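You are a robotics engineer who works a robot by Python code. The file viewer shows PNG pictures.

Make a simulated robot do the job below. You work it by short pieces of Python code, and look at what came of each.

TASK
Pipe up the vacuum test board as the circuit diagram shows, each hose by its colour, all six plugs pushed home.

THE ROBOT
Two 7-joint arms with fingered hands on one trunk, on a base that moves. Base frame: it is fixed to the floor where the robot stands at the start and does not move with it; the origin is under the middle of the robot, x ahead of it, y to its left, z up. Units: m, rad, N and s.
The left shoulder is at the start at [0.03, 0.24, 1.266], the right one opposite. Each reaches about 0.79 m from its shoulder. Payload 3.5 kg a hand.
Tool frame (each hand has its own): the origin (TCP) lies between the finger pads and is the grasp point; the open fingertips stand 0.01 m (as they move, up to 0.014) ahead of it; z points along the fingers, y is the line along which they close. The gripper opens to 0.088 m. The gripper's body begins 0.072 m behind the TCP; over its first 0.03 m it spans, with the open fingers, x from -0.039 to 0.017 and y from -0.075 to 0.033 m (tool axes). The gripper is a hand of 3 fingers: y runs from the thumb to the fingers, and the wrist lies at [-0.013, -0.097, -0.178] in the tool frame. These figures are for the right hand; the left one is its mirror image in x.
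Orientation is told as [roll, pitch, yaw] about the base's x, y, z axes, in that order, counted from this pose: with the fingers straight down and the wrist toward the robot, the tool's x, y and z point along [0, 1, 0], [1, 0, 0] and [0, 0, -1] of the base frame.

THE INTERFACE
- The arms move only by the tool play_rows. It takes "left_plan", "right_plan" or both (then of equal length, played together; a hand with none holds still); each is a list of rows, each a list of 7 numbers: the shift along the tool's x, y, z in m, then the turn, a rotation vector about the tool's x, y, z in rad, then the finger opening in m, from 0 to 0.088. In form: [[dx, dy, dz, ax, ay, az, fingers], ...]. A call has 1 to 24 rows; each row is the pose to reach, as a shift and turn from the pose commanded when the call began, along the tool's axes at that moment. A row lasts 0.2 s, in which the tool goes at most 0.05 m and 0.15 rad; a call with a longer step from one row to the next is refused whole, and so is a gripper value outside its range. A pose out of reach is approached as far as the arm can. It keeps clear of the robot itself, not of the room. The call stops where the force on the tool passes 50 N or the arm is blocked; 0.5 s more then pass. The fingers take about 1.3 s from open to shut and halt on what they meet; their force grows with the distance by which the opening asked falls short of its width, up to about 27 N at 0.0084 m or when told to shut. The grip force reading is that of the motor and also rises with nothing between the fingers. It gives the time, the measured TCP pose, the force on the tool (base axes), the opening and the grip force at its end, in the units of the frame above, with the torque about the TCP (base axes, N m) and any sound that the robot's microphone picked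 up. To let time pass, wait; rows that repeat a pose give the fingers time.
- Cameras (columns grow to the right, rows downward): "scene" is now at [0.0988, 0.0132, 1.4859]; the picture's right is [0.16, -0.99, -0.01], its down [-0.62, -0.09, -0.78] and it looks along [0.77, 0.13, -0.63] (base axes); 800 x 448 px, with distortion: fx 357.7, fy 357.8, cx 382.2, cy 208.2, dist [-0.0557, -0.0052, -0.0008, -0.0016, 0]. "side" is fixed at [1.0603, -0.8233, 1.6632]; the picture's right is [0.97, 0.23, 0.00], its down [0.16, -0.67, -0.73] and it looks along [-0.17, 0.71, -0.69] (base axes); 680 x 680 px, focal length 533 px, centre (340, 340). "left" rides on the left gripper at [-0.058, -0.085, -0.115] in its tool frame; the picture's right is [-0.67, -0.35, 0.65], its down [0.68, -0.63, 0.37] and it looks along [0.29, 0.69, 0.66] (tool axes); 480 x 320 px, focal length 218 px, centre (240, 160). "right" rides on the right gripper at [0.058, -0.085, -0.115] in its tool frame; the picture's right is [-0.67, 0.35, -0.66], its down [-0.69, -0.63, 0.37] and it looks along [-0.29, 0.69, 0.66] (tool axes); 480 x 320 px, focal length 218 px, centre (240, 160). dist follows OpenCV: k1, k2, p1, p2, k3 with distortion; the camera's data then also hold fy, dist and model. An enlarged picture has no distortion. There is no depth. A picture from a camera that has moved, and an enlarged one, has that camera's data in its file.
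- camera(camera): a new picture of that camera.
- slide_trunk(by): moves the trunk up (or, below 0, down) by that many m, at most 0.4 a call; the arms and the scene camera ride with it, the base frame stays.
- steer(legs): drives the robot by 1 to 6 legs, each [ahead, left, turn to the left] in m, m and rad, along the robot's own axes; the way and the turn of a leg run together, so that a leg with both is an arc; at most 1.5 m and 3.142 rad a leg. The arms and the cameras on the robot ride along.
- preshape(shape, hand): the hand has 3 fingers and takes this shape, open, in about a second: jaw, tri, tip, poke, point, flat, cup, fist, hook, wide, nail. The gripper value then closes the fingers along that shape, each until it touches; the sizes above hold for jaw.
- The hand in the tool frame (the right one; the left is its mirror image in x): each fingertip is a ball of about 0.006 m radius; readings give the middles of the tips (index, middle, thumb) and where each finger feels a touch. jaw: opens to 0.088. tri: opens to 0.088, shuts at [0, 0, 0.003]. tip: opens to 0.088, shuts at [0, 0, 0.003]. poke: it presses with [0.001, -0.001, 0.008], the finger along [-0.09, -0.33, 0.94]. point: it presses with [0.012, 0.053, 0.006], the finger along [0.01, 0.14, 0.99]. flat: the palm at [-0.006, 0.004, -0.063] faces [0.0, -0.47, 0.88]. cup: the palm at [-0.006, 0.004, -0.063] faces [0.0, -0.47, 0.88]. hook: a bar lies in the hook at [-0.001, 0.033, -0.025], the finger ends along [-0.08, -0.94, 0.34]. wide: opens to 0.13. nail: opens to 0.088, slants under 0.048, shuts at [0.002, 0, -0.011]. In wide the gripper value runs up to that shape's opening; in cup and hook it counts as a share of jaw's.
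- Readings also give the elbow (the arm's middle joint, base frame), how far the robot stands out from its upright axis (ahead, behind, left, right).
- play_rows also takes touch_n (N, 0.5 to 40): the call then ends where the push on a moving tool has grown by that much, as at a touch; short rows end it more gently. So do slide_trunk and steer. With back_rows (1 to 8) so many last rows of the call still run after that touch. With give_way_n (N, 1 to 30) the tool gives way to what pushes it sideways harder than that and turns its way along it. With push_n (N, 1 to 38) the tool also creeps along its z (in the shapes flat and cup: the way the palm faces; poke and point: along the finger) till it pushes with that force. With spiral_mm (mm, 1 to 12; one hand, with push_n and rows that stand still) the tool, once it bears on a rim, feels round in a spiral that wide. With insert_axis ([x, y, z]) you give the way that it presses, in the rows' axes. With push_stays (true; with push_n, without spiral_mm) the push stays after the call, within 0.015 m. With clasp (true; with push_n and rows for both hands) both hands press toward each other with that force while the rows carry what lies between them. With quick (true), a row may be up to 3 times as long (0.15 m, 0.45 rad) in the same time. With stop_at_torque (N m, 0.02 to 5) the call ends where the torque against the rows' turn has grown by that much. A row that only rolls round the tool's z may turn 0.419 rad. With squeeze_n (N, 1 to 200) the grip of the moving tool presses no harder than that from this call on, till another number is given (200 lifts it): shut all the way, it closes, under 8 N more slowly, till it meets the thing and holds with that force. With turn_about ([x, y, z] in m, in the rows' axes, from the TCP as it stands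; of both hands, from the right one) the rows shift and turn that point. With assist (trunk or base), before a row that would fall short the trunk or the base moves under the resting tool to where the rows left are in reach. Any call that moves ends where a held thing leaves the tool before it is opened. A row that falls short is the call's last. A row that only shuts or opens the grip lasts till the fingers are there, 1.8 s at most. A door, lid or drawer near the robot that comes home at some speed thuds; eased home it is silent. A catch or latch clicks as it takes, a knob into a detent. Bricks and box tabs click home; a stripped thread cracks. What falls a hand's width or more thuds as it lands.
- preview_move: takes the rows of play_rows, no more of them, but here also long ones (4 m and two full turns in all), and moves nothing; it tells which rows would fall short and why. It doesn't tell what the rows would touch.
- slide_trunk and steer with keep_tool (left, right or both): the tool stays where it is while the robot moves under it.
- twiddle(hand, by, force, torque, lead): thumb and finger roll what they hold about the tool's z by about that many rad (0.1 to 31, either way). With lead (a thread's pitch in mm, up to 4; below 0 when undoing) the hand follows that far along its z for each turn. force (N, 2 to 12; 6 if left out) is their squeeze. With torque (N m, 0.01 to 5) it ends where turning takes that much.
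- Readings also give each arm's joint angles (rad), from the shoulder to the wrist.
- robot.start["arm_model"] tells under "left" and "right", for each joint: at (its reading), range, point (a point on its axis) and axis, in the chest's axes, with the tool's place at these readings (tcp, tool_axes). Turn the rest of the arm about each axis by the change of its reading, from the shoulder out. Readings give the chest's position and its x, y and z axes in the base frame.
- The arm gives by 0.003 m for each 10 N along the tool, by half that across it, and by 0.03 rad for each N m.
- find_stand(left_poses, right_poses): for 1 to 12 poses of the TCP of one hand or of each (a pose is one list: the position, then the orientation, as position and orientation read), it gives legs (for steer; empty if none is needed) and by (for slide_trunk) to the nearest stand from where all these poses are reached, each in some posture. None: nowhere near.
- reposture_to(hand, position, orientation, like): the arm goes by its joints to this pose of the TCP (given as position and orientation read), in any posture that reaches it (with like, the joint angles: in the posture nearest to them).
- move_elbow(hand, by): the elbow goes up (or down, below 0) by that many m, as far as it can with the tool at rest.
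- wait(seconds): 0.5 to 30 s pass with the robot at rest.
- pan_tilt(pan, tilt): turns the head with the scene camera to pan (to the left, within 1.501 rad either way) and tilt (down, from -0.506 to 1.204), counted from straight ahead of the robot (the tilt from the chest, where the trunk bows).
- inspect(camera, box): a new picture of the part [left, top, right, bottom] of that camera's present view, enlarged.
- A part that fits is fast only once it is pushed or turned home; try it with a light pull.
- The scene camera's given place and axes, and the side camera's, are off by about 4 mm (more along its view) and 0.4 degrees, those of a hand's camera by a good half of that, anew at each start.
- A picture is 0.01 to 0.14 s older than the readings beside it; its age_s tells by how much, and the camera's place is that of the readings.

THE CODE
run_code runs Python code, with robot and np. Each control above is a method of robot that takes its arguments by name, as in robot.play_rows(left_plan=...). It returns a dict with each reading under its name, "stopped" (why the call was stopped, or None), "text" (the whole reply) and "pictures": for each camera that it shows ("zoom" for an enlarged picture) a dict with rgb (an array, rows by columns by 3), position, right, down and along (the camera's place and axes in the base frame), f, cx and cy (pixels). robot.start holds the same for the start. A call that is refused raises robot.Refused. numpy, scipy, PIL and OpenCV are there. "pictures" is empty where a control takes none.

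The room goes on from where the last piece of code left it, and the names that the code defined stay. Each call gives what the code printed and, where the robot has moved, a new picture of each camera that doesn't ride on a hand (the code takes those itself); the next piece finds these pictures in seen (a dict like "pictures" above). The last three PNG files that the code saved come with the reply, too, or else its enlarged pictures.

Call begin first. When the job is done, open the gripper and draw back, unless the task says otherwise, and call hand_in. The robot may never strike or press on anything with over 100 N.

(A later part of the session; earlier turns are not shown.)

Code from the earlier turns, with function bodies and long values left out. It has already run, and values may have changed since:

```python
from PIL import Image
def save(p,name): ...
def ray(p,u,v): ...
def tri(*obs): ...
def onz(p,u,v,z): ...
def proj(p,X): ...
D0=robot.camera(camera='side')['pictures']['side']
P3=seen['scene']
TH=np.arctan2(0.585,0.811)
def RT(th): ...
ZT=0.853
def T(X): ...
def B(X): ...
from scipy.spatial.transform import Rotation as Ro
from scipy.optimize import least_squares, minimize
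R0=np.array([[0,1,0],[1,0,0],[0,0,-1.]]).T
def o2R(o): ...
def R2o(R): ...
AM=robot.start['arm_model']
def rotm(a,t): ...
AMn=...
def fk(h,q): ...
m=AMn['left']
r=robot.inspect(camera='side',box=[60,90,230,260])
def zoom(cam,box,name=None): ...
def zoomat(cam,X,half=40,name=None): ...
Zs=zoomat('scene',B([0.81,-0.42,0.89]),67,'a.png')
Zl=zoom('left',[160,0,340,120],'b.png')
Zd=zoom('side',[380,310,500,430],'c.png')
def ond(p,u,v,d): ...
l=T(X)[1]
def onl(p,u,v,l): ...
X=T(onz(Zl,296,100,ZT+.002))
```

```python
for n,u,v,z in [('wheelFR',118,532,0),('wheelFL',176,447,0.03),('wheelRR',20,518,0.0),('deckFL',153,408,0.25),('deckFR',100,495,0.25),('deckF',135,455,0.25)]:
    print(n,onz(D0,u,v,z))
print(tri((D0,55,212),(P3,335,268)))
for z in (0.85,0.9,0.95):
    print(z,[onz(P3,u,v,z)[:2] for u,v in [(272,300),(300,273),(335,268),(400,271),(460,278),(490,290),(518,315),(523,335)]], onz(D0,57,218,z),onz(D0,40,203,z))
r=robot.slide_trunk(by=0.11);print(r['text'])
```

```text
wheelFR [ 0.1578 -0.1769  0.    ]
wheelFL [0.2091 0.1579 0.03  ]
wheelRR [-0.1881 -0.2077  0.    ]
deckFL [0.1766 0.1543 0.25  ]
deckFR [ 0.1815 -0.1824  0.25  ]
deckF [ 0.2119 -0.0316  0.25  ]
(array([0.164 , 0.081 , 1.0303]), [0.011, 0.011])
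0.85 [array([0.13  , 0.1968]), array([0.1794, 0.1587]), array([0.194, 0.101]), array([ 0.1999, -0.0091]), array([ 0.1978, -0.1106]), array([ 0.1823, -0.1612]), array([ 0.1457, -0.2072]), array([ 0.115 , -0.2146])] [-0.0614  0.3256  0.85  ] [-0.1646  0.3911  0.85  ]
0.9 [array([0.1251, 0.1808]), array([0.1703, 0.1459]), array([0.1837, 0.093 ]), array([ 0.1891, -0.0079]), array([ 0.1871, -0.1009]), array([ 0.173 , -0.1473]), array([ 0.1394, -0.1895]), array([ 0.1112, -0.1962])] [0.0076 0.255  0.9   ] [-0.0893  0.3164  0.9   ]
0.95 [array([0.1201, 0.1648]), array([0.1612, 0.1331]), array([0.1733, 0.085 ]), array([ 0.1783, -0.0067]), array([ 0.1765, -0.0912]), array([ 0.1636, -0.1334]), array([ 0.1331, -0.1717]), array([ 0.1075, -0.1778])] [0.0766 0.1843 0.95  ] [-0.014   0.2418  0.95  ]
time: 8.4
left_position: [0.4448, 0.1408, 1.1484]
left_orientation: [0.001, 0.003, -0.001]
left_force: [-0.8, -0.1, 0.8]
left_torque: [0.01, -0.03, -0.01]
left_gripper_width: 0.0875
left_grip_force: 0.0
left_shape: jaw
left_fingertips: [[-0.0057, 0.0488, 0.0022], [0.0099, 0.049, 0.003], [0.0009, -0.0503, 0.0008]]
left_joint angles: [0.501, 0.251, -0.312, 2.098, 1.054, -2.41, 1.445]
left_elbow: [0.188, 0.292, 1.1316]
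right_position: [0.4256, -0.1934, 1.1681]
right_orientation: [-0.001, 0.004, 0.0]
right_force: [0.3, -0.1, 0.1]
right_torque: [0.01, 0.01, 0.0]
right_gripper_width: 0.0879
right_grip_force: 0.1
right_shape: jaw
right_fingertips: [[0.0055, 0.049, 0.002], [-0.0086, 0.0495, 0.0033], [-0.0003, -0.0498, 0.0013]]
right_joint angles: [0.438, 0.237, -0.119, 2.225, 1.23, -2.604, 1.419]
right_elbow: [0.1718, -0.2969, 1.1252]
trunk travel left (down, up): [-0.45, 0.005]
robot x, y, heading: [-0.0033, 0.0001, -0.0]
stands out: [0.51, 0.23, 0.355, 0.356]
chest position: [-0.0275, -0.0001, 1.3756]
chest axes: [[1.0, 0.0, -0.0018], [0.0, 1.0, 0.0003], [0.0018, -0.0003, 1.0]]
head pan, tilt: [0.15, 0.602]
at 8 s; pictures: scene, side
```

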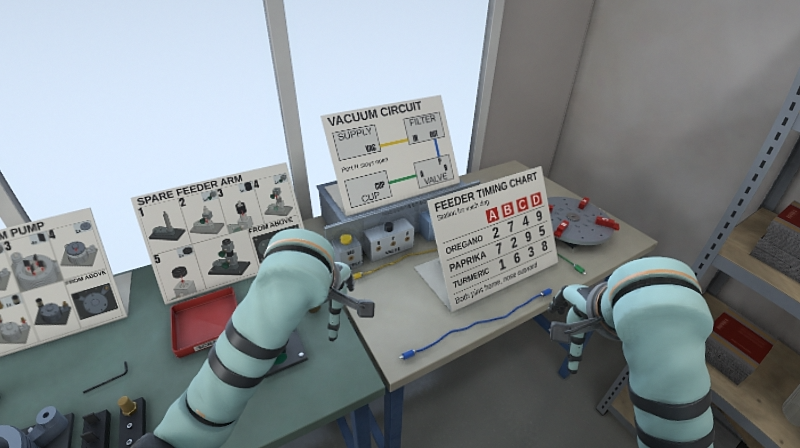

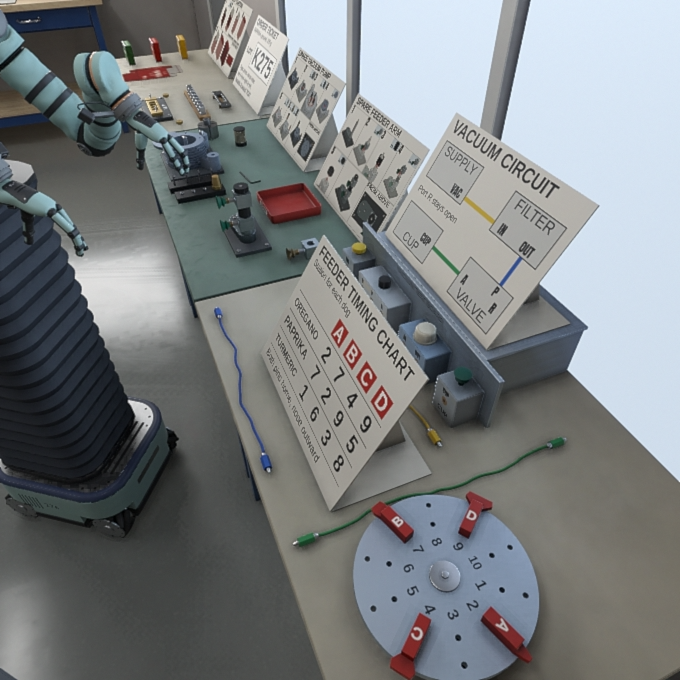

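```python
ZT=0.851
def mkbox(lo,hi): lo=np.array(lo,float);hi=np.array(hi,float);return ((lo+hi)/2,np.eye(3),(hi-lo)/2)
def mkcard(d0,z0,d1,z1,l0,l1,t=0.003):
    u=np.array([d1-d0,0,z1-z0]);Lh=np.linalg.norm(u);u/=Lh;n=np.cross([0,1,0],u)
    return (np.array([(d0+d1)/2,(l0+l1)/2,(z0+z1)/2]),np.stack([n,[0,1,0],u],1),np.array([t,abs(l1-l0)/2,Lh/2]))
OB={'chart':mkcard(0.533,ZT,0.684,1.121,-0.876,-0.474),
 'prop':mkcard(0.714-0.03,ZT-0.008,0.655-0.03,1.06-0.008,-0.798,-0.547,0.031),
 'board':mkbox([0.862,-0.823,ZT],[0.875,-0.257,0.98]),
 'riser':mkbox([0.87,-0.78,ZT],[1.1,-0.3,0.97]),
 'diag':mkcard(0.885,0.97,1.04,1.245,-0.755,-0.33),
 'boxes':mkbox([0.803,-0.80,ZT],[0.865,-0.273,0.926]),
 'knobs':mkbox([0.815,-0.785,ZT],[0.855,-0.29,0.952]),
 'table':mkbox([0.436,-1.29,ZT-0.04],[1.2,1.0,ZT]),
 'disc':mkbox([0.51,-1.18,ZT],[0.78,-0.915,0.905]),
 'feeder':mkbox([0.56,-0.12,ZT],[0.68,0.04,1.0]),
 'card2':mkcard(0.86,ZT,1.0,1.13,-0.2,0.25)}
def sdf(P,b):
    q=np.abs((P-b[0])@b[1])-b[2];return np.linalg.norm(np.maximum(q,0),axis=1)+np.minimum(q.max(1),0)
HS=np.array([[0.013,-0.055,-0.122,0.042],[0.01,-0.025,-0.09,0.029],[0.005,0.012,-0.072,0.025],[0.003,0.025,-0.045,0.02],[0,-0.035,-0.055,0.018],[-0.062,-0.092,-0.122,0.027],[0.013,-0.097,-0.178,0.062]])
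HN=['flange','palm','palm2','fing','thumb','cam','wrist']
def handsph(h,p,R):
    S=HS.copy()
    if h=='right': S[:,0]*=-1
    return S[:,:3]@R.T+p,S[:,3]
def chestT(base,zc=1.3756):
    Rb=RT(base[2]);return np.array([base[0],base[1],zc])+Rb@[-0.024,0,0],Rb
def armT(h,q,ch):
    p,R,pts,ax=fk(h,q);c,Rc=ch;return Rc@p+c,Rc@R,pts@Rc.T+c
def spheres(h,q,ch):
    p,R,pts=armT(h,q,ch);P,r=handsph(h,p,R)
    fa=np.array([pts[3]+(pts[5]-pts[3])*s for s in np.linspace(0,0.85,7)]);ua=np.array([pts[1]+(pts[3]-pts[1])*s for s in np.linspace(0,0.85,5)])
    return np.vstack([P,fa,ua]),np.r_[r,[0.055]*7,[0.058]*5],HN+['fore%d'%i for i in range(7)]+['up%d'%i for i in range(5)]
def clear(h,q,ch,skip=()):
    P,r,N=spheres(h,q,ch);out=[]
    for k,b in OB.items():
        if k in skip: continue
        d=sdf(P,b)-r;i=d.argmin();out.append((round(float(d[i]),3),k,N[i]))
    return sorted(out)
PORT={'VAC':-0.308,'R':-0.398,'P':-0.448,'A':-0.498,'IN':-0.605,'OUT':-0.655,'CUP':-0.765}
def Rins(h,roll=0,pitch=0):
    # table frame; camera on the chart's side
    Rr=np.array([[1,0,0],[0,-1,0],[0,0,-1.]]) if h=='left' else np.array([[-1,0,0],[0,1,0],[0,0,-1.]])
    return rotm([1,0,0],roll)@rotm([0,1,0],pitch)@Rr
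def ik(h,p,R,ch,q0,w=0.0,cl=0.0):
    m=AMn[h]
    def f(q):
        pp,RR,pts=armT(h,q,ch);e=[(pp-p)*10,Ro.from_matrix(RR@R.T).as_rotvec(),(q-q0)*0.003]
        return np.concatenate(e)
    s=least_squares(f,np.clip(q0,m['rg'][:,0]+.051,m['rg'][:,1]-.051),bounds=(m['rg'][:,0]+.05,m['rg'][:,1]-.05),max_nfev=60)
    return s.x,np.linalg.norm(s.fun[:6])
def best(h,p,R,base,n=14,seed=0):
    rng=np.random.default_rng(seed);ch=chestT(base);res=[]
    for i in range(n):
        q0=np.array([rng.uniform(0,2),rng.uniform(0.2,1.8),rng.uniform(-1.5,1.5),rng.uniform(0.5,1.8),*rng.uniform(-2.5,2.5,3)])
        q,e=ik(h,p,R,ch,q0)
        if e<0.01:
            P,r,N=spheres(h,q,ch);c=min((sdf(P[6:],b)-r[6:]).min() for b in OB.values());res.append((c,q))
    return sorted(res,key=lambda x:-x[0])
import time;t0=time.time()
for port in ['CUP','IN']:
  for base in [(0.2,-0.6,-np.pi/2),(0.2,-0.75,-np.pi/2),(0.17,-0.6,-1.0),(0.17,-0.75,-0.8),(0.2,-0.75,0)]:
    rs=best('left',np.array([0.77,PORT[port],0.89]),Rins('left'),base)
    print(port,base,len(rs),(round(rs[0][0],3),rs[0][1].round(2),clear('left',rs[0][1],chestT(base))[:3]) if rs else None)
print(time.time()-t0)
```

```text
CUP (0.2, -0.6, -1.5707963267948966) 13 (np.float64(0.034), array([ 0.22,  1.57, -1.69,  1.53, -1.41, -0.64, -2.89]), [(0.011, 'boxes', 'fing'), (0.011, 'prop', 'cam'), (0.016, 'knobs', 'palm')])
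CUP (0.2, -0.75, -1.5707963267948966) 12 (np.float64(0.033), array([-0.1 ,  1.55, -1.74,  1.49, -1.34, -1.07, -2.8 ]), [(0.011, 'boxes', 'fing'), (0.011, 'prop', 'cam'), (0.016, 'knobs', 'palm')])
CUP (0.17, -0.6, -1.0) 13 (np.float64(0.012), array([ 1.01,  1.02, -2.08,  1.06, -2.43, -0.39, -2.02]), [(0.011, 'boxes', 'fing'), (0.011, 'prop', 'cam'), (0.012, 'chart', 'fore5')])
CUP (0.17, -0.75, -0.8) 13 (np.float64(0.009), array([ 1.16,  0.95, -2.52,  1.09, -1.92, -0.69, -2.31]), [(0.009, 'chart', 'fore5'), (0.011, 'boxes', 'fing'), (0.011, 'prop', 'cam')])
CUP (0.2, -0.75, 0) 0 None
IN (0.2, -0.6, -1.5707963267948966) 13 (np.float64(0.033), array([-0.13,  1.54, -1.73,  1.48, -1.34, -1.09, -2.79]), [(0.011, 'boxes', 'fing'), (0.016, 'knobs', 'palm'), (0.024, 'prop', 'cam')])
IN (0.2, -0.75, -1.5707963267948966) 12 (np.float64(0.023), array([-0.64,  1.32, -1.41,  1.15, -1.48, -1.35, -2.6 ]), [(0.011, 'boxes', 'fing'), (0.016, 'knobs', 'palm'), (0.023, 'chart', 'fore5')])
IN (0.17, -0.6, -1.0) 14 (np.float64(0.018), array([ 1.04,  1.21, -2.5 ,  1.26,  1.03,  0.75,  0.22]), [(0.011, 'boxes', 'fing'), (0.016, 'knobs', 'palm'), (0.018, 'chart', 'fore5')])
IN (0.17, -0.75, -0.8) 14 (np.float64(0.007), array([ 0.97,  1.18, -2.52,  1.06,  0.72,  0.97,  0.27]), [(0.007, 'chart', 'fore5'), (0.011, 'boxes', 'fing'), (0.016, 'knobs', 'palm')])
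IN (0.2, -0.75, 0) 0 None
15.588197469711304
at 8 s; pictures: none, as the robot has not moved
```

```python
ST={}
def upd(r):
    ST.update({k:v for k,v in r.items() if k not in('pictures',)});return r
upd(r)
def pose(h): return np.array(ST[h+'_position'],float),o2R(ST[h+'_orientation'])
def poseT(h): p,R=pose(h);return T(p),RT(TH).T@R
GR={'left':0.088,'right':0.088}
def brief(h):
    p,R=poseT(h)
    s=f"t={ST['time']} {h} pT={p} elbowT={T(ST[h+'_elbow'])} F_T={T(ST[h+'_force']).round(1)} w={ST[h+'_gripper_width']} gf={ST[h+'_grip_force']} q={np.array(ST[h+'_joint angles']).round(2)} stop={ST['stopped']}"
    print(s)
def extra(r):
    known=('time','left_','right_','trunk travel','robot x','stands out','chest ','head pan')
    for ln in r['text'].split('\n'):
        if not ln.startswith(known) or 'touch' in ln: print('  >',ln)
def rows_to(h,wps,g=None,step=0.03,rstep=0.1,hold=0):
    p0,Rr0=pose(h);g=GR[h] if g is None else g;rows=[];pa,Ra=p0,Rr0
    for pb,Rb in wps:
        Rb=Ra if Rb is None else Rb
        rv=Ro.from_matrix(Ra.T@Rb).as_rotvec();n=max(1,int(np.ceil(max(np.linalg.norm(pb-pa)/step,np.linalg.norm(rv)/rstep))))
        for i in range(1,n+1):
            p=pa+(pb-pa)*i/n;R=Ra@Ro.from_rotvec(rv*i/n).as_matrix()
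            rows.append([*(Rr0.T@(p-p0)),*Ro.from_matrix(Rr0.T@R).as_rotvec(),g])
        pa,Ra=pb,Rb
    rows+= [rows[-1]]*hold
    return [[float(x) for x in r] for r in rows]
def play(h,rows,**kw):
    r=upd(robot.play_rows(**{h+'_plan':rows},**kw));GR[h]=rows[-1][6];extra(r);return r
def move(h,p,R=None,g=None,step=0.03,rstep=0.1,hold=0,**kw):
    p=np.array(p,float)
    while True:
        rows=rows_to(h,[(p,R)],g,step,rstep,hold)
        if len(rows)<=24: return play(h,rows,**kw)
        r=play(h,rows[:20],**kw)
        if r['stopped']: return r
def moveT(h,p,R=None,**kw): return move(h,B(p),None if R is None else RT(TH)@R,**kw)
def grip(h,g,n=1,**kw): return play(h,[[0,0,0,0,0,0,float(g)]]*n,**kw)
def baseT():
    x,y,a=ST['robot x, y, heading'];t=T([x,y,0]);return np.array([t[0],t[1],(a-TH+np.pi)%(2*np.pi)-np.pi])
def chestNow():
    return T(ST['chest position']),RT(TH).T@np.array(ST['chest axes']).T
def qnow(h): return np.array(ST[h+'_joint angles'])
def drive(d,l):
    b=baseT();v=RT(b[2]).T@[d-b[0],l-b[1],0];r=upd(robot.steer(legs=[[float(v[0]),float(v[1]),0.]]));extra(r);print('base',baseT(),r['stopped']);return r
def turn(a):
    b=baseT();r=upd(robot.steer(legs=[[0.,0.,float((a-b[2]+np.pi)%(2*np.pi)-np.pi)]]));extra(r);print('base',baseT(),r['stopped']);return r
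print(clear('left',qnow('left'),chestNow())[:2], armT('left',qnow('left'),chestNow())[0],poseT('left')[0])
drive(-0.22,-0.2)
turn(-np.pi/2)
brief('left');brief('right')
upd(robot.pan_tilt(pan=0.0,tilt=0.7));
```

```text
[(0.2, 'feeder', 'fing'), (0.249, 'table', 'fore0')] [ 0.4425 -0.1454  1.1499] [ 0.4431 -0.146   1.1484]
base [-0.2124 -0.2009 -0.6199] None
base [-0.2153 -0.2033 -1.5699] None
t=13.3 left pT=[-0.076  -0.6464  1.1502] elbowT=[ 0.0742 -0.3893  1.1341] F_T=[ 0.4 -0.9 -0.7] w=0.0875 gf=0.1 q=[ 0.5   0.25 -0.31  2.1   1.06 -2.42  1.45] stop=None
t=13.3 right pT=[-0.4098 -0.6259  1.1689] elbowT=[-0.5112 -0.3759  1.1249] F_T=[-1.2 -0.6 -0.1] w=0.0879 gf=0.1 q=[ 0.44  0.24 -0.12  2.22  1.24 -2.61  1.42] stop=None
at 14 s; pictures: scene, side
```

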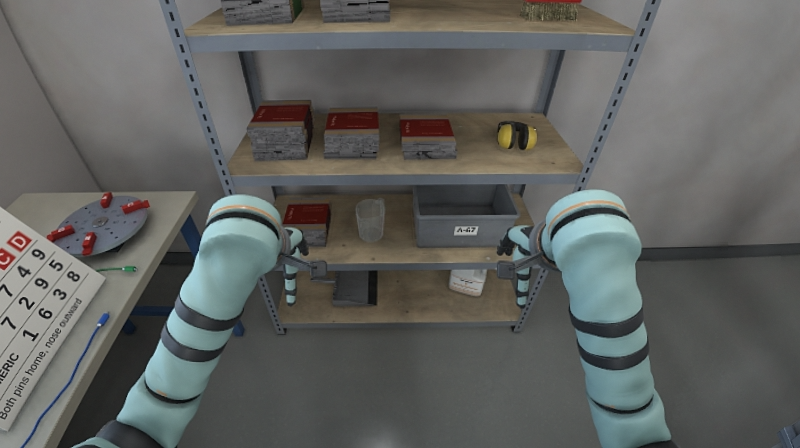

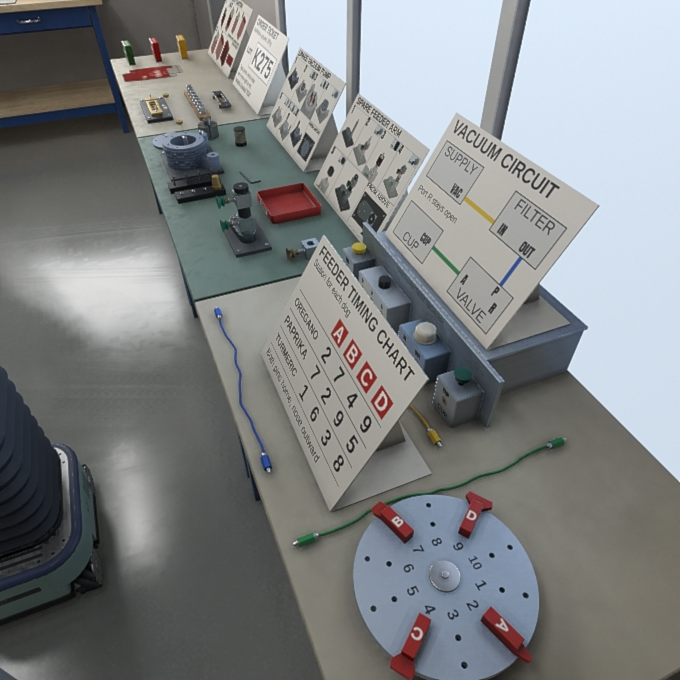

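```python
print(T(onz(seen['scene'],282,333,0)),T(onz(seen['scene'],518,331,0)))
drive(-0.32,-0.2)
VB=np.array([0.2,-0.55])
def voff(): return np.r_[baseT()[:2]-VB,0]
def vchest(): c,Rc=chestNow();return c-voff(),Rc
def vrep(h='left'):
    print('  virt p',poseT(h)[0]-voff(),'elb',T(ST[h+'_elbow'])-voff(),'q',qnow(h).round(2),clear(h,qnow(h),vchest())[:3],ST['stopped'])
for p in [(0.6,-0.85,1.17),(0.775,-0.765,1.17),(0.775,-0.765,1.05),(0.775,-0.765,0.97),(0.775,-0.765,0.89)]:
    moveT('left',np.array(p)+voff(),Rins('left'));vrep()
```

```text
[ 0.2753 -1.2132  0.    ] [-0.894 -1.218  0.   ]
base [-0.3191 -0.1952 -1.5709] None
  > left joints allow a turn about the tool's z of: [2.094, -1.222]
  virt p [ 0.6037 -0.85    1.1703] elb [ 0.6209 -0.5595  1.1342] q [-0.08  0.6   0.61  2.42  1.72 -2.32  0.95] [(0.002, 'chart', 'fore0'), (0.024, 'prop', 'fore0'), (0.21, 'knobs', 'fore0')] None
  > left joints allow a turn about the tool's z of: [1.396, -1.222]
  virt p [ 0.7755 -0.7641  1.1687] elb [ 0.637  -0.5161  1.1565] q [-0.2   0.64  1.12  2.    1.96 -2.34  0.4 ] [(-0.004, 'chart', 'fore0'), (0.044, 'prop', 'fore0'), (0.192, 'diag', 'fing')] None
  > left joints allow a turn about the tool's z of: [4.014, -3.84]
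  virt p [ 0.7744 -0.7646  1.051 ] elb [ 0.5551 -0.5659  1.0988] q [-0.01  0.3   1.22  1.89  1.57 -2.29 -0.07] [(-0.014, 'chart', 'fore3'), (0.011, 'prop', 'fore0'), (0.124, 'board', 'fing')] None
  > left joints allow a turn about the tool's z of: [3.84, -3.84]
  virt p [ 0.7755 -0.7655  0.9697] elb [ 0.5204 -0.583   1.0871] q [ 0.04  0.18  1.27  1.71  1.31 -2.02 -0.46] [(-0.049, 'chart', 'fore4'), (0.0, 'prop', 'fore3'), (0.054, 'knobs', 'fing')] None
  > left joints allow a turn about the tool's z of: [3.665, -3.665]
  virt p [ 0.7752 -0.7621  0.8896] elb [ 0.51   -0.5815  1.0849] q [ 0.04  0.15  1.3   1.47  1.16 -1.74 -0.78] [(-0.05, 'chart', 'fore4'), (-0.035, 'prop', 'fore4'), (0.008, 'boxes', 'fing')] None
at 26 s; pictures: scene, side
```

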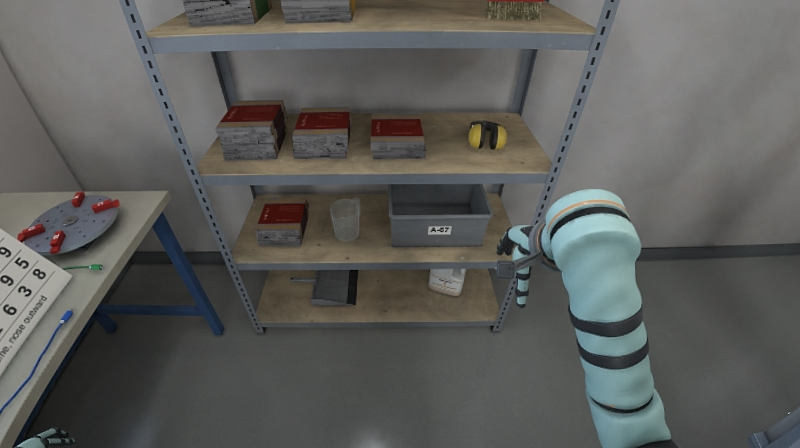

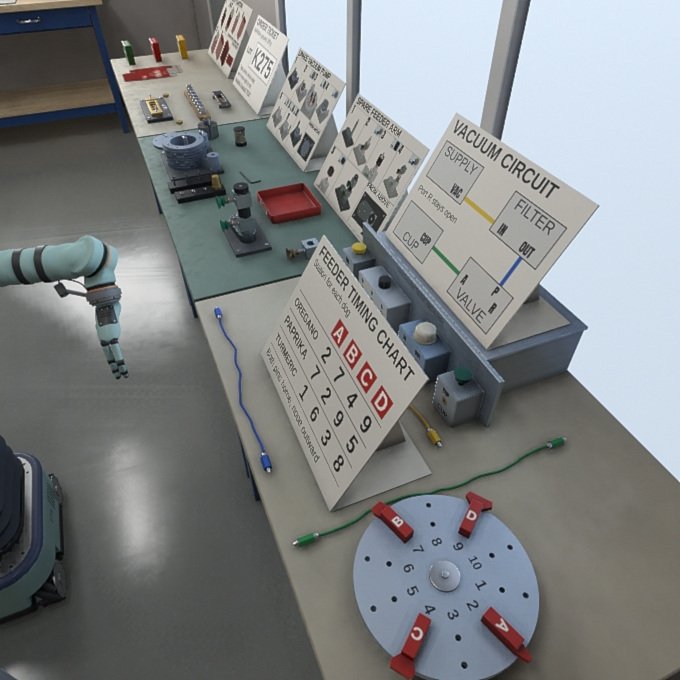

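```python
r=upd(robot.move_elbow(hand='left',by=0.3));extra(r);vrep()
for p in [(0.775,-0.765,0.89),(0.79,-0.765,0.89),(0.775,-0.765,0.97),(0.775,-0.765,1.05),(0.775,-0.765,0.97),(0.775,-0.765,0.89),(0.775,-0.65,0.89)]:
    moveT('left',np.array(p)+voff(),Rins('left'),hold=3);vrep()
```

```text
> left hand out of reach, approached as far as the arm can: row 1
  virt p [ 0.7752 -0.7627  0.8905] elb [ 0.7138 -0.4807  1.2815] q [-0.53  1.22 -0.25  1.45  2.08 -0.23 -0.83] [(0.007, 'boxes', 'fing'), (0.012, 'knobs', 'palm2'), (0.016, 'prop', 'cam')] None
  > left joints allow a turn about the tool's z of: [3.84, -0.873]
  virt p [ 0.7747 -0.7657  0.8906] elb [ 0.7134 -0.4791  1.276 ] q [-0.52  1.2  -0.24  1.44  2.08 -0.26 -0.83] [(0.007, 'boxes', 'fing'), (0.012, 'knobs', 'palm2'), (0.017, 'prop', 'cam')] None
  > left joints allow a turn about the tool's z of: [3.665, -0.175]
  virt p [ 0.7911 -0.7653  0.888 ] elb [ 0.7071 -0.4791  1.2653] q [-0.51  1.16 -0.19  1.37  2.11 -0.34 -0.87] [(-0.007, 'boxes', 'fing'), (-0.003, 'knobs', 'palm2'), (0.025, 'board', 'flange')] None
  > left joints allow a turn about the tool's z of: [4.014, -0.698]
  virt p [ 0.7733 -0.7656  0.9714] elb [ 0.7326 -0.4838  1.3638] q [-0.78  1.47 -0.1   1.68  2.14 -0.14 -0.71] [(0.007, 'chart', 'cam'), (0.039, 'prop', 'cam'), (0.056, 'knobs', 'fing')] None
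  > left joints allow a turn about the tool's z of: [4.014, 0.0]
  virt p [ 0.7773 -0.7648  1.0504] elb [ 0.7224 -0.4472  1.4   ] q [-1.16  1.43  0.44  1.82  1.97 -0.35 -0.4 ] [(0.035, 'chart', 'cam'), (0.102, 'prop', 'cam'), (0.123, 'board', 'fing')] None
  > left joints allow a turn about the tool's z of: [4.014, 0.0]
  virt p [ 0.7735 -0.7644  0.969 ] elb [ 0.7225 -0.457   1.3384] q [-0.8   1.34  0.04  1.69  1.75 -0.28 -0.36] [(0.008, 'chart', 'cam'), (0.037, 'prop', 'cam'), (0.054, 'knobs', 'fing')] None
  > left joints allow a turn about the tool's z of: [3.84, 0.0]
  virt p [ 0.7755 -0.7646  0.8888] elb [ 0.6949 -0.4629  1.2486] q [-0.55  1.07 -0.06  1.43  1.82 -0.42 -0.64] [(0.004, 'boxes', 'fing'), (0.009, 'knobs', 'palm2'), (0.015, 'chart', 'fore4')] None
  > left joints allow a turn about the tool's z of: [6.283, -0.175]
  virt p [ 0.7749 -0.6487  0.8925] elb [ 0.6491 -0.3751  1.2467] q [-0.84  0.84  0.23  1.5   2.03 -0.56 -1.02] [(-0.004, 'chart', 'fore4'), (0.005, 'boxes', 'fing'), (0.01, 'knobs', 'palm2')] None
at 37 s; pictures: scene, side
```

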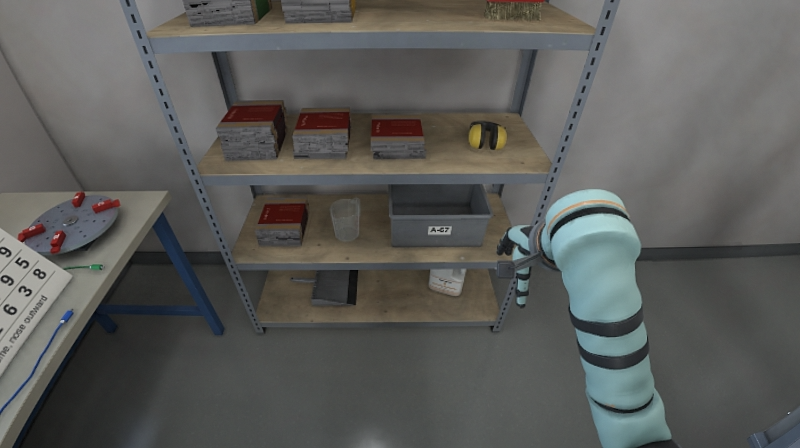

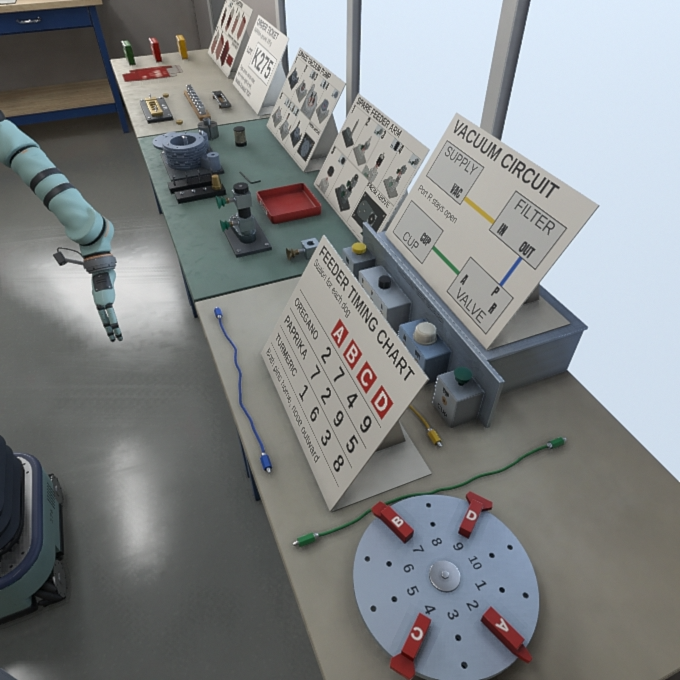

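```python
for vb in [(0.2,-0.55),(0.2,-0.72)]:
    VB=np.array(vb)
    moveT('left',np.array((0.775,-0.765,0.89))+voff(),Rins('left'));vrep()
    r=upd(robot.move_elbow(hand='left',by=0.1));extra(r);vrep()
    for i in range(3):
        grip('left',0.088,n=24);vrep()
    for i in range(2):
        play('left',[[0.002*np.sin(k),0,0.002*np.cos(k),0,0,0,0.088] for k in range(23)]+[[0,0,0,0,0,0,0.088]]);vrep()
```

```text
> left joints allow a turn about the tool's z of: [3.84, 0.0]
  virt p [ 0.7765 -0.7658  0.8875] elb [ 0.6946 -0.4619  1.2462] q [-0.54  1.07 -0.07  1.42  1.83 -0.4  -0.65] [(0.004, 'boxes', 'fing'), (0.009, 'knobs', 'palm2'), (0.013, 'chart', 'fore4')] None
  > left hand out of reach, approached as far as the arm can: row 1
  virt p [ 0.7755 -0.766   0.888 ] elb [ 0.7211 -0.4997  1.2915] q [-0.45  1.3  -0.44  1.43  2.67 -0.14 -1.36] [(0.007, 'boxes', 'fing'), (0.012, 'knobs', 'palm'), (0.014, 'prop', 'cam')] None
  > left joints allow a turn about the tool's z of: [3.84, -0.698]
  virt p [ 0.7753 -0.7661  0.8881] elb [ 0.7211 -0.4997  1.2915] q [-0.45  1.3  -0.44  1.43  2.66 -0.14 -1.35] [(0.007, 'boxes', 'fing'), (0.012, 'knobs', 'palm2'), (0.015, 'prop', 'cam')] None
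  > left joints allow a turn about the tool's z of: [3.84, -0.698]
  virt p [ 0.7753 -0.7661  0.8881] elb [ 0.7211 -0.4997  1.2915] q [-0.45  1.3  -0.44  1.43  2.66 -0.14 -1.35] [(0.007, 'boxes', 'fing'), (0.012, 'knobs', 'palm2'), (0.015, 'prop', 'cam')] None
  > left joints allow a turn about the tool's z of: [3.84, -0.698]
  virt p [ 0.7753 -0.7661  0.8881] elb [ 0.7211 -0.4997  1.2915] q [-0.45  1.3  -0.44  1.43  2.66 -0.14 -1.35] [(0.007, 'boxes', 'fing'), (0.012, 'knobs', 'palm2'), (0.015, 'prop', 'cam')] None
  > left joints allow a turn about the tool's z of: [3.84, -0.873]
  virt p [ 0.7752 -0.7647  0.8874] elb [ 0.7189 -0.4926  1.2855] q [-0.48  1.26 -0.37  1.43  2.38 -0.17 -1.1 ] [(0.008, 'boxes', 'fing'), (0.013, 'knobs', 'palm2'), (0.014, 'prop', 'cam')] None
  > left joints allow a turn about the tool's z of: [3.84, -0.873]
  virt p [ 0.7744 -0.7669  0.8872] elb [ 0.7209 -0.4926  1.2882] q [-0.48  1.26 -0.37  1.43  2.36 -0.17 -1.08] [(0.008, 'boxes', 'fing'), (0.013, 'knobs', 'palm2'), (0.014, 'prop', 'cam')] None
  > left joints allow a turn about the tool's z of: [6.283, -6.283]
  virt p [ 0.7753 -0.7637  0.8921] elb [ 0.6481 -0.5248  1.2771] q [-0.97  0.89  0.17  1.47  2.42 -0.5  -1.4 ] [(0.002, 'chart', 'fore4'), (0.006, 'boxes', 'fing'), (0.011, 'knobs', 'palm2')] None
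  > left hand out of reach, approached as far as the arm can: row 1
  virt p [ 0.7762 -0.7647  0.8912] elb [ 0.6591 -0.5374  1.2935] q [-0.98  0.97  0.08  1.46  2.63 -0.45 -1.56] [(0.005, 'boxes', 'fing'), (0.009, 'knobs', 'palm2'), (0.012, 'chart', 'fore4')] None
  > left joints allow a turn about the tool's z of: [6.283, -6.283]
  virt p [ 0.776  -0.7647  0.8912] elb [ 0.6591 -0.5374  1.2935] q [-0.98  0.97  0.08  1.46  2.63 -0.45 -1.56] [(0.005, 'boxes', 'fing'), (0.01, 'knobs', 'palm2'), (0.012, 'chart', 'fore4')] None
  > left joints allow a turn about the tool's z of: [6.283, -6.283]
  virt p [ 0.776  -0.7647  0.8913] elb [ 0.6591 -0.5374  1.2935] q [-0.98  0.97  0.08  1.46  2.63 -0.45 -1.56] [(0.005, 'boxes', 'fing'), (0.01, 'knobs', 'palm2'), (0.012, 'chart', 'fore4')] None
  > left joints allow a turn about the tool's z of: [6.283, -6.283]
  virt p [ 0.7761 -0.7648  0.8913] elb [ 0.6591 -0.5374  1.2935] q [-0.98  0.97  0.08  1.46  2.63 -0.45 -1.56] [(0.005, 'boxes', 'fing'), (0.01, 'knobs', 'palm2'), (0.012, 'chart', 'fore4')] None
  > left joints allow a turn about the tool's z of: [6.283, -6.283]
  virt p [ 0.7756 -0.7643  0.8908] elb [ 0.646  -0.5268  1.2748] q [-0.97  0.88  0.18  1.47  2.4  -0.52 -1.37] [(0.003, 'chart', 'fore4'), (0.006, 'boxes', 'fing'), (0.011, 'knobs', 'palm2')] None
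  > left joints allow a turn about the tool's z of: [6.283, -6.283]
  virt p [ 0.7752 -0.764   0.8907] elb [ 0.6437 -0.5259  1.2746] q [-0.97  0.87  0.19  1.47  2.38 -0.53 -1.36] [(0.002, 'chart', 'fore4'), (0.007, 'boxes', 'fing'), (0.011, 'knobs', 'palm2')] None
at 93 s; pictures: scene, side
```

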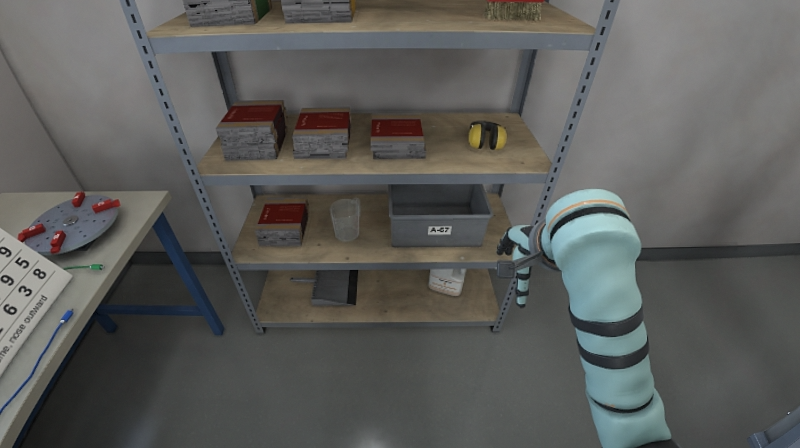

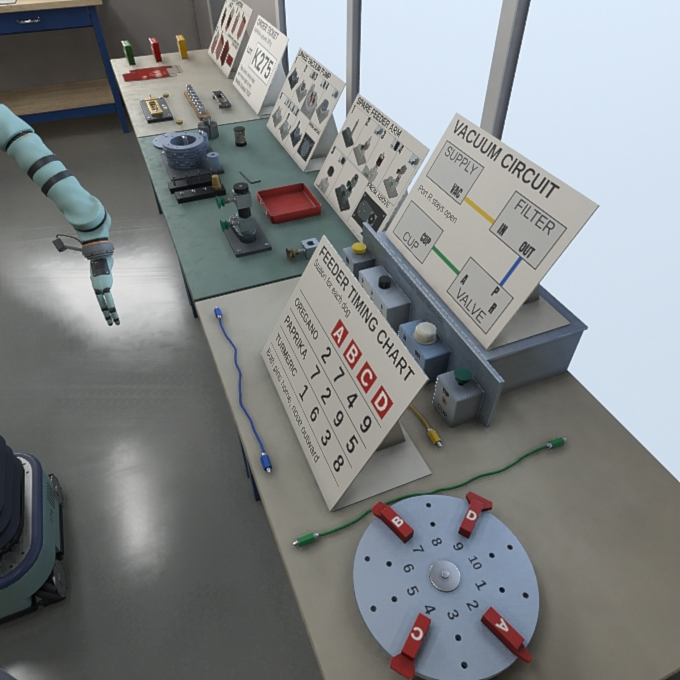

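```python
def cam(c): return robot.camera(camera=c)['pictures'][c]
def mont(ps,name,h=340,cols=None):
    ims=[Image.fromarray(np.asarray(p['rgb'] if isinstance(p,dict) else p).astype(np.uint8)) for p in ps]
    ims=[im.resize((int(im.width*h/im.height),h),Image.LANCZOS) for im in ims];cols=cols or len(ims)
    rows=[ims[i:i+cols] for i in range(0,len(ims),cols)];W=max(sum(i.width for i in r) for r in rows)
    M=Image.new('RGB',(W,h*len(rows)))
    for j,r in enumerate(rows):
        x=0
        for im in r: M.paste(im,(x,j*h));x+=im.width
    M.save(name)
VB=np.array((0.2,-0.5))
moveT('left',np.array((0.775,-0.765,0.95))+voff(),Rins('left'));vrep()
upd(robot.pan_tilt(pan=1.0,tilt=0.9))
ims=[];hs=[];ss=[]
for sh in ['jaw','tri','tip']:
    r=upd(robot.preshape(shape=sh,hand='left'));extra(r)
    grip('left',0.016,n=2);print(sh,ST['left_fingertips'],ST['left_gripper_width'])
    p,R=pose('left')
    ims.append(zoomat('side',p+R@[0,0,-0.03],45));hs.append(cam('left'));ss.append(zoomat('scene',p+R@[0,0,-0.03],70))
mont(ims,'a.png',500);mont(hs,'b.png',320);mont(ss,'c.png',300)
```

```text
> left joints allow a turn about the tool's z of: [3.84, 0.0]
  virt p [ 0.776  -0.7658  0.9493] elb [ 0.7412 -0.4893  1.3498] q [-0.37  1.54 -0.52  1.57  2.26 -0.1  -0.74] [(0.018, 'chart', 'cam'), (0.034, 'prop', 'cam'), (0.038, 'knobs', 'fing')] None
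  > left joints allow a turn about the tool's z of: [3.84, 0.0]
jaw [[-0.0054, 0.0128, 0.0026], [0.0089, 0.0138, 0.0028], [-0.0002, -0.0141, 0.0023]] 0.0154
  > left joints allow a turn about the tool's z of: [3.84, 0.0]
tri [[-0.0072, 0.014, 0.004], [0.0085, 0.0142, 0.0023], [-0.0004, -0.0141, 0.0018]] 0.0163
  > left joints allow a turn about the tool's z of: [3.84, 0.0]
tip [[-0.0014, 0.0133, 0.0035], [0.0078, -0.0033, -0.0391], [0.0001, -0.0142, 0.0033]] 0.0149
at 105 s; pictures: scene, side, a.png, b.png, c.png
```

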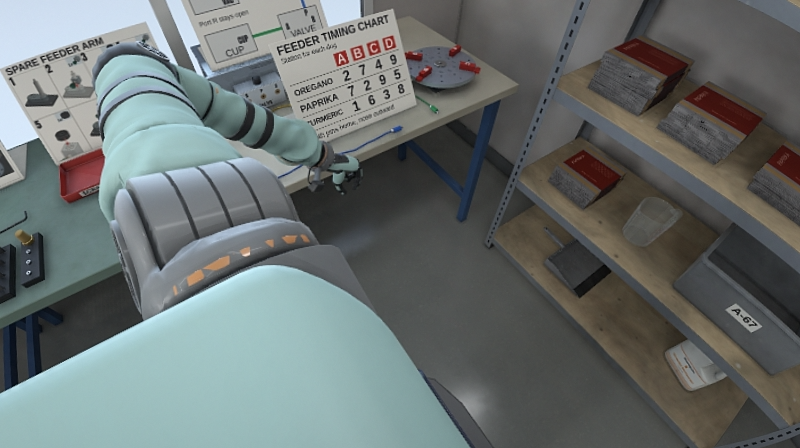

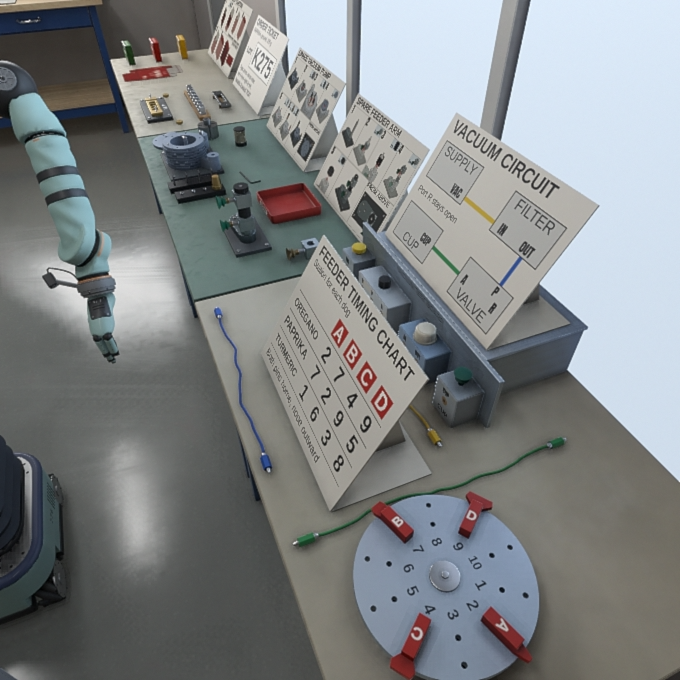

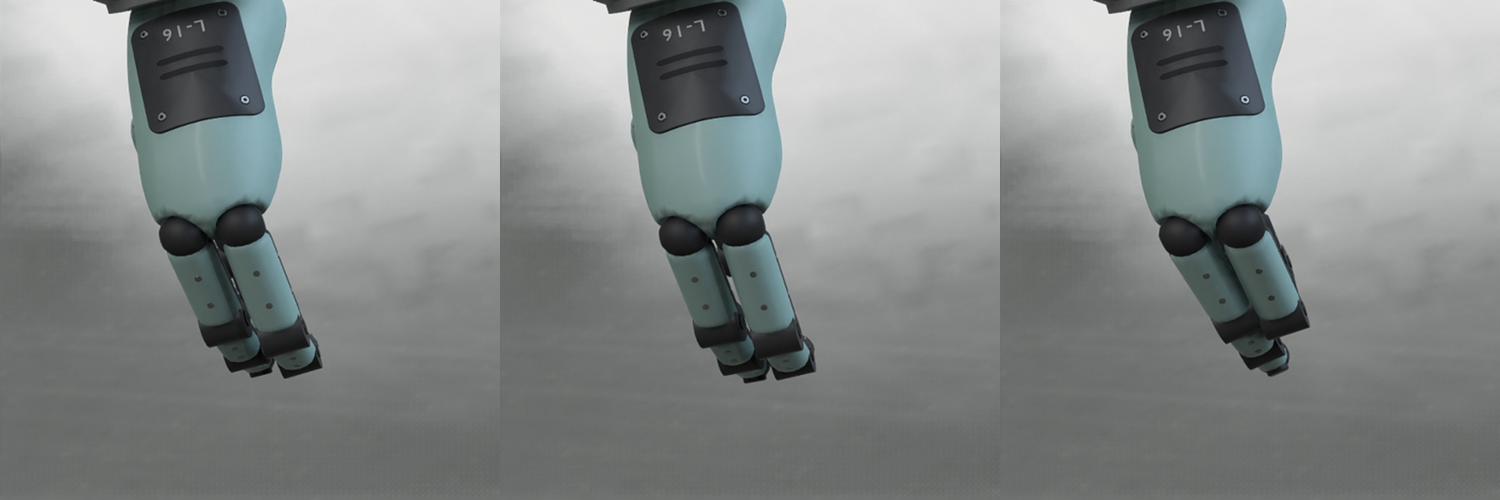

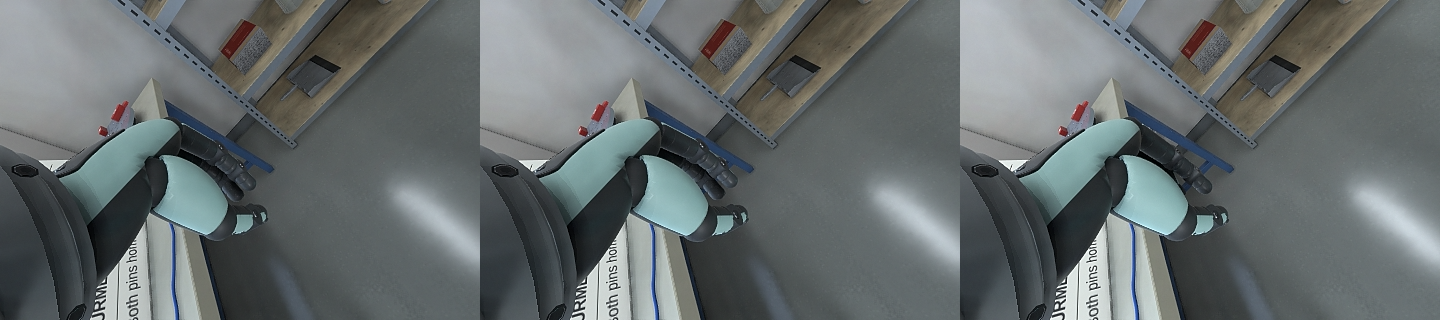

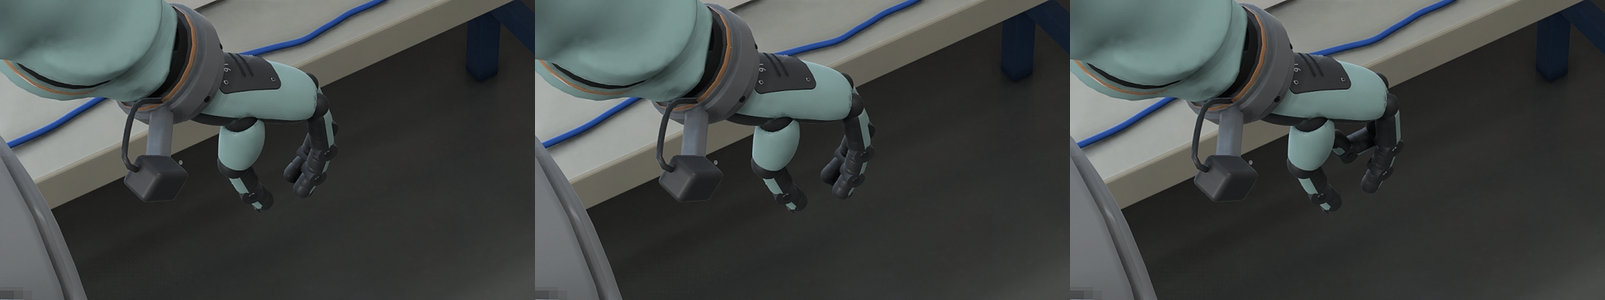

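```python
from PIL import ImageDraw
r=upd(robot.preshape(shape='jaw',hand='left'));grip('left',0.016,n=2)
p,R=pose('left');Z=zoomat('side',p+R@[0,0,-0.05],56)
def draw(Z,lines=(),pts=(),name='a.png',sc=1):
    im=Image.fromarray(np.asarray(Z['rgb']).astype(np.uint8));im=im.resize((im.width*sc,im.height*sc),Image.LANCZOS);dr=ImageDraw.Draw(im)
    for L,c in lines: dr.line([tuple((proj(Z,X)+0.5)*sc) for X in L],fill=c,width=1)
    for X,c in pts:
        u,v=(proj(Z,X)+0.5)*sc;dr.line([u-4,v,u+4,v],fill=c);dr.line([u,v-4,u,v+4],fill=c)
    if name: im.save(name)
    return np.array(im)
prof=[(0.0135,0.003),(0.024,-0.009),(0.036,-0.03),(0.026,-0.066),(-0.02,-0.1)]
draw(Z,[([p+R@[x,y,z] for y,z in prof],c) for x,c in [(0,'red'),(0.01,'yellow'),(0.02,'lime'),(0.03,'cyan')]],[(p+R@t,'magenta') for t in ST['left_fingertips']],'a.png')
Z2=zoomat('scene',p+R@[0,-0.03,-0.06],80)
draw(Z2,[],[(p+R@t,'magenta') for t in ST['left_fingertips']]+[(p+R@[0.002,y,z],'yellow') for y,z in prof]+[(p+R@[-0.058,-0.085,-0.115],'red')],'b.png')
Z3=zoom('left',[170,130,320,250]);draw(Z3,[([p+R@[x,0,0.002] for x in(-0.01,0.02)],'lime'),([p+R@[x,0,0.002] for x in(0.02,0.032)],'red')],[(p+R@t,'magenta') for t in ST['left_fingertips']],'c.png',2);
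```

```text
> left joints allow a turn about the tool's z of: [3.84, 0.0]
at 108 s; pictures: scene, side, a.png, b.png, c.png
```

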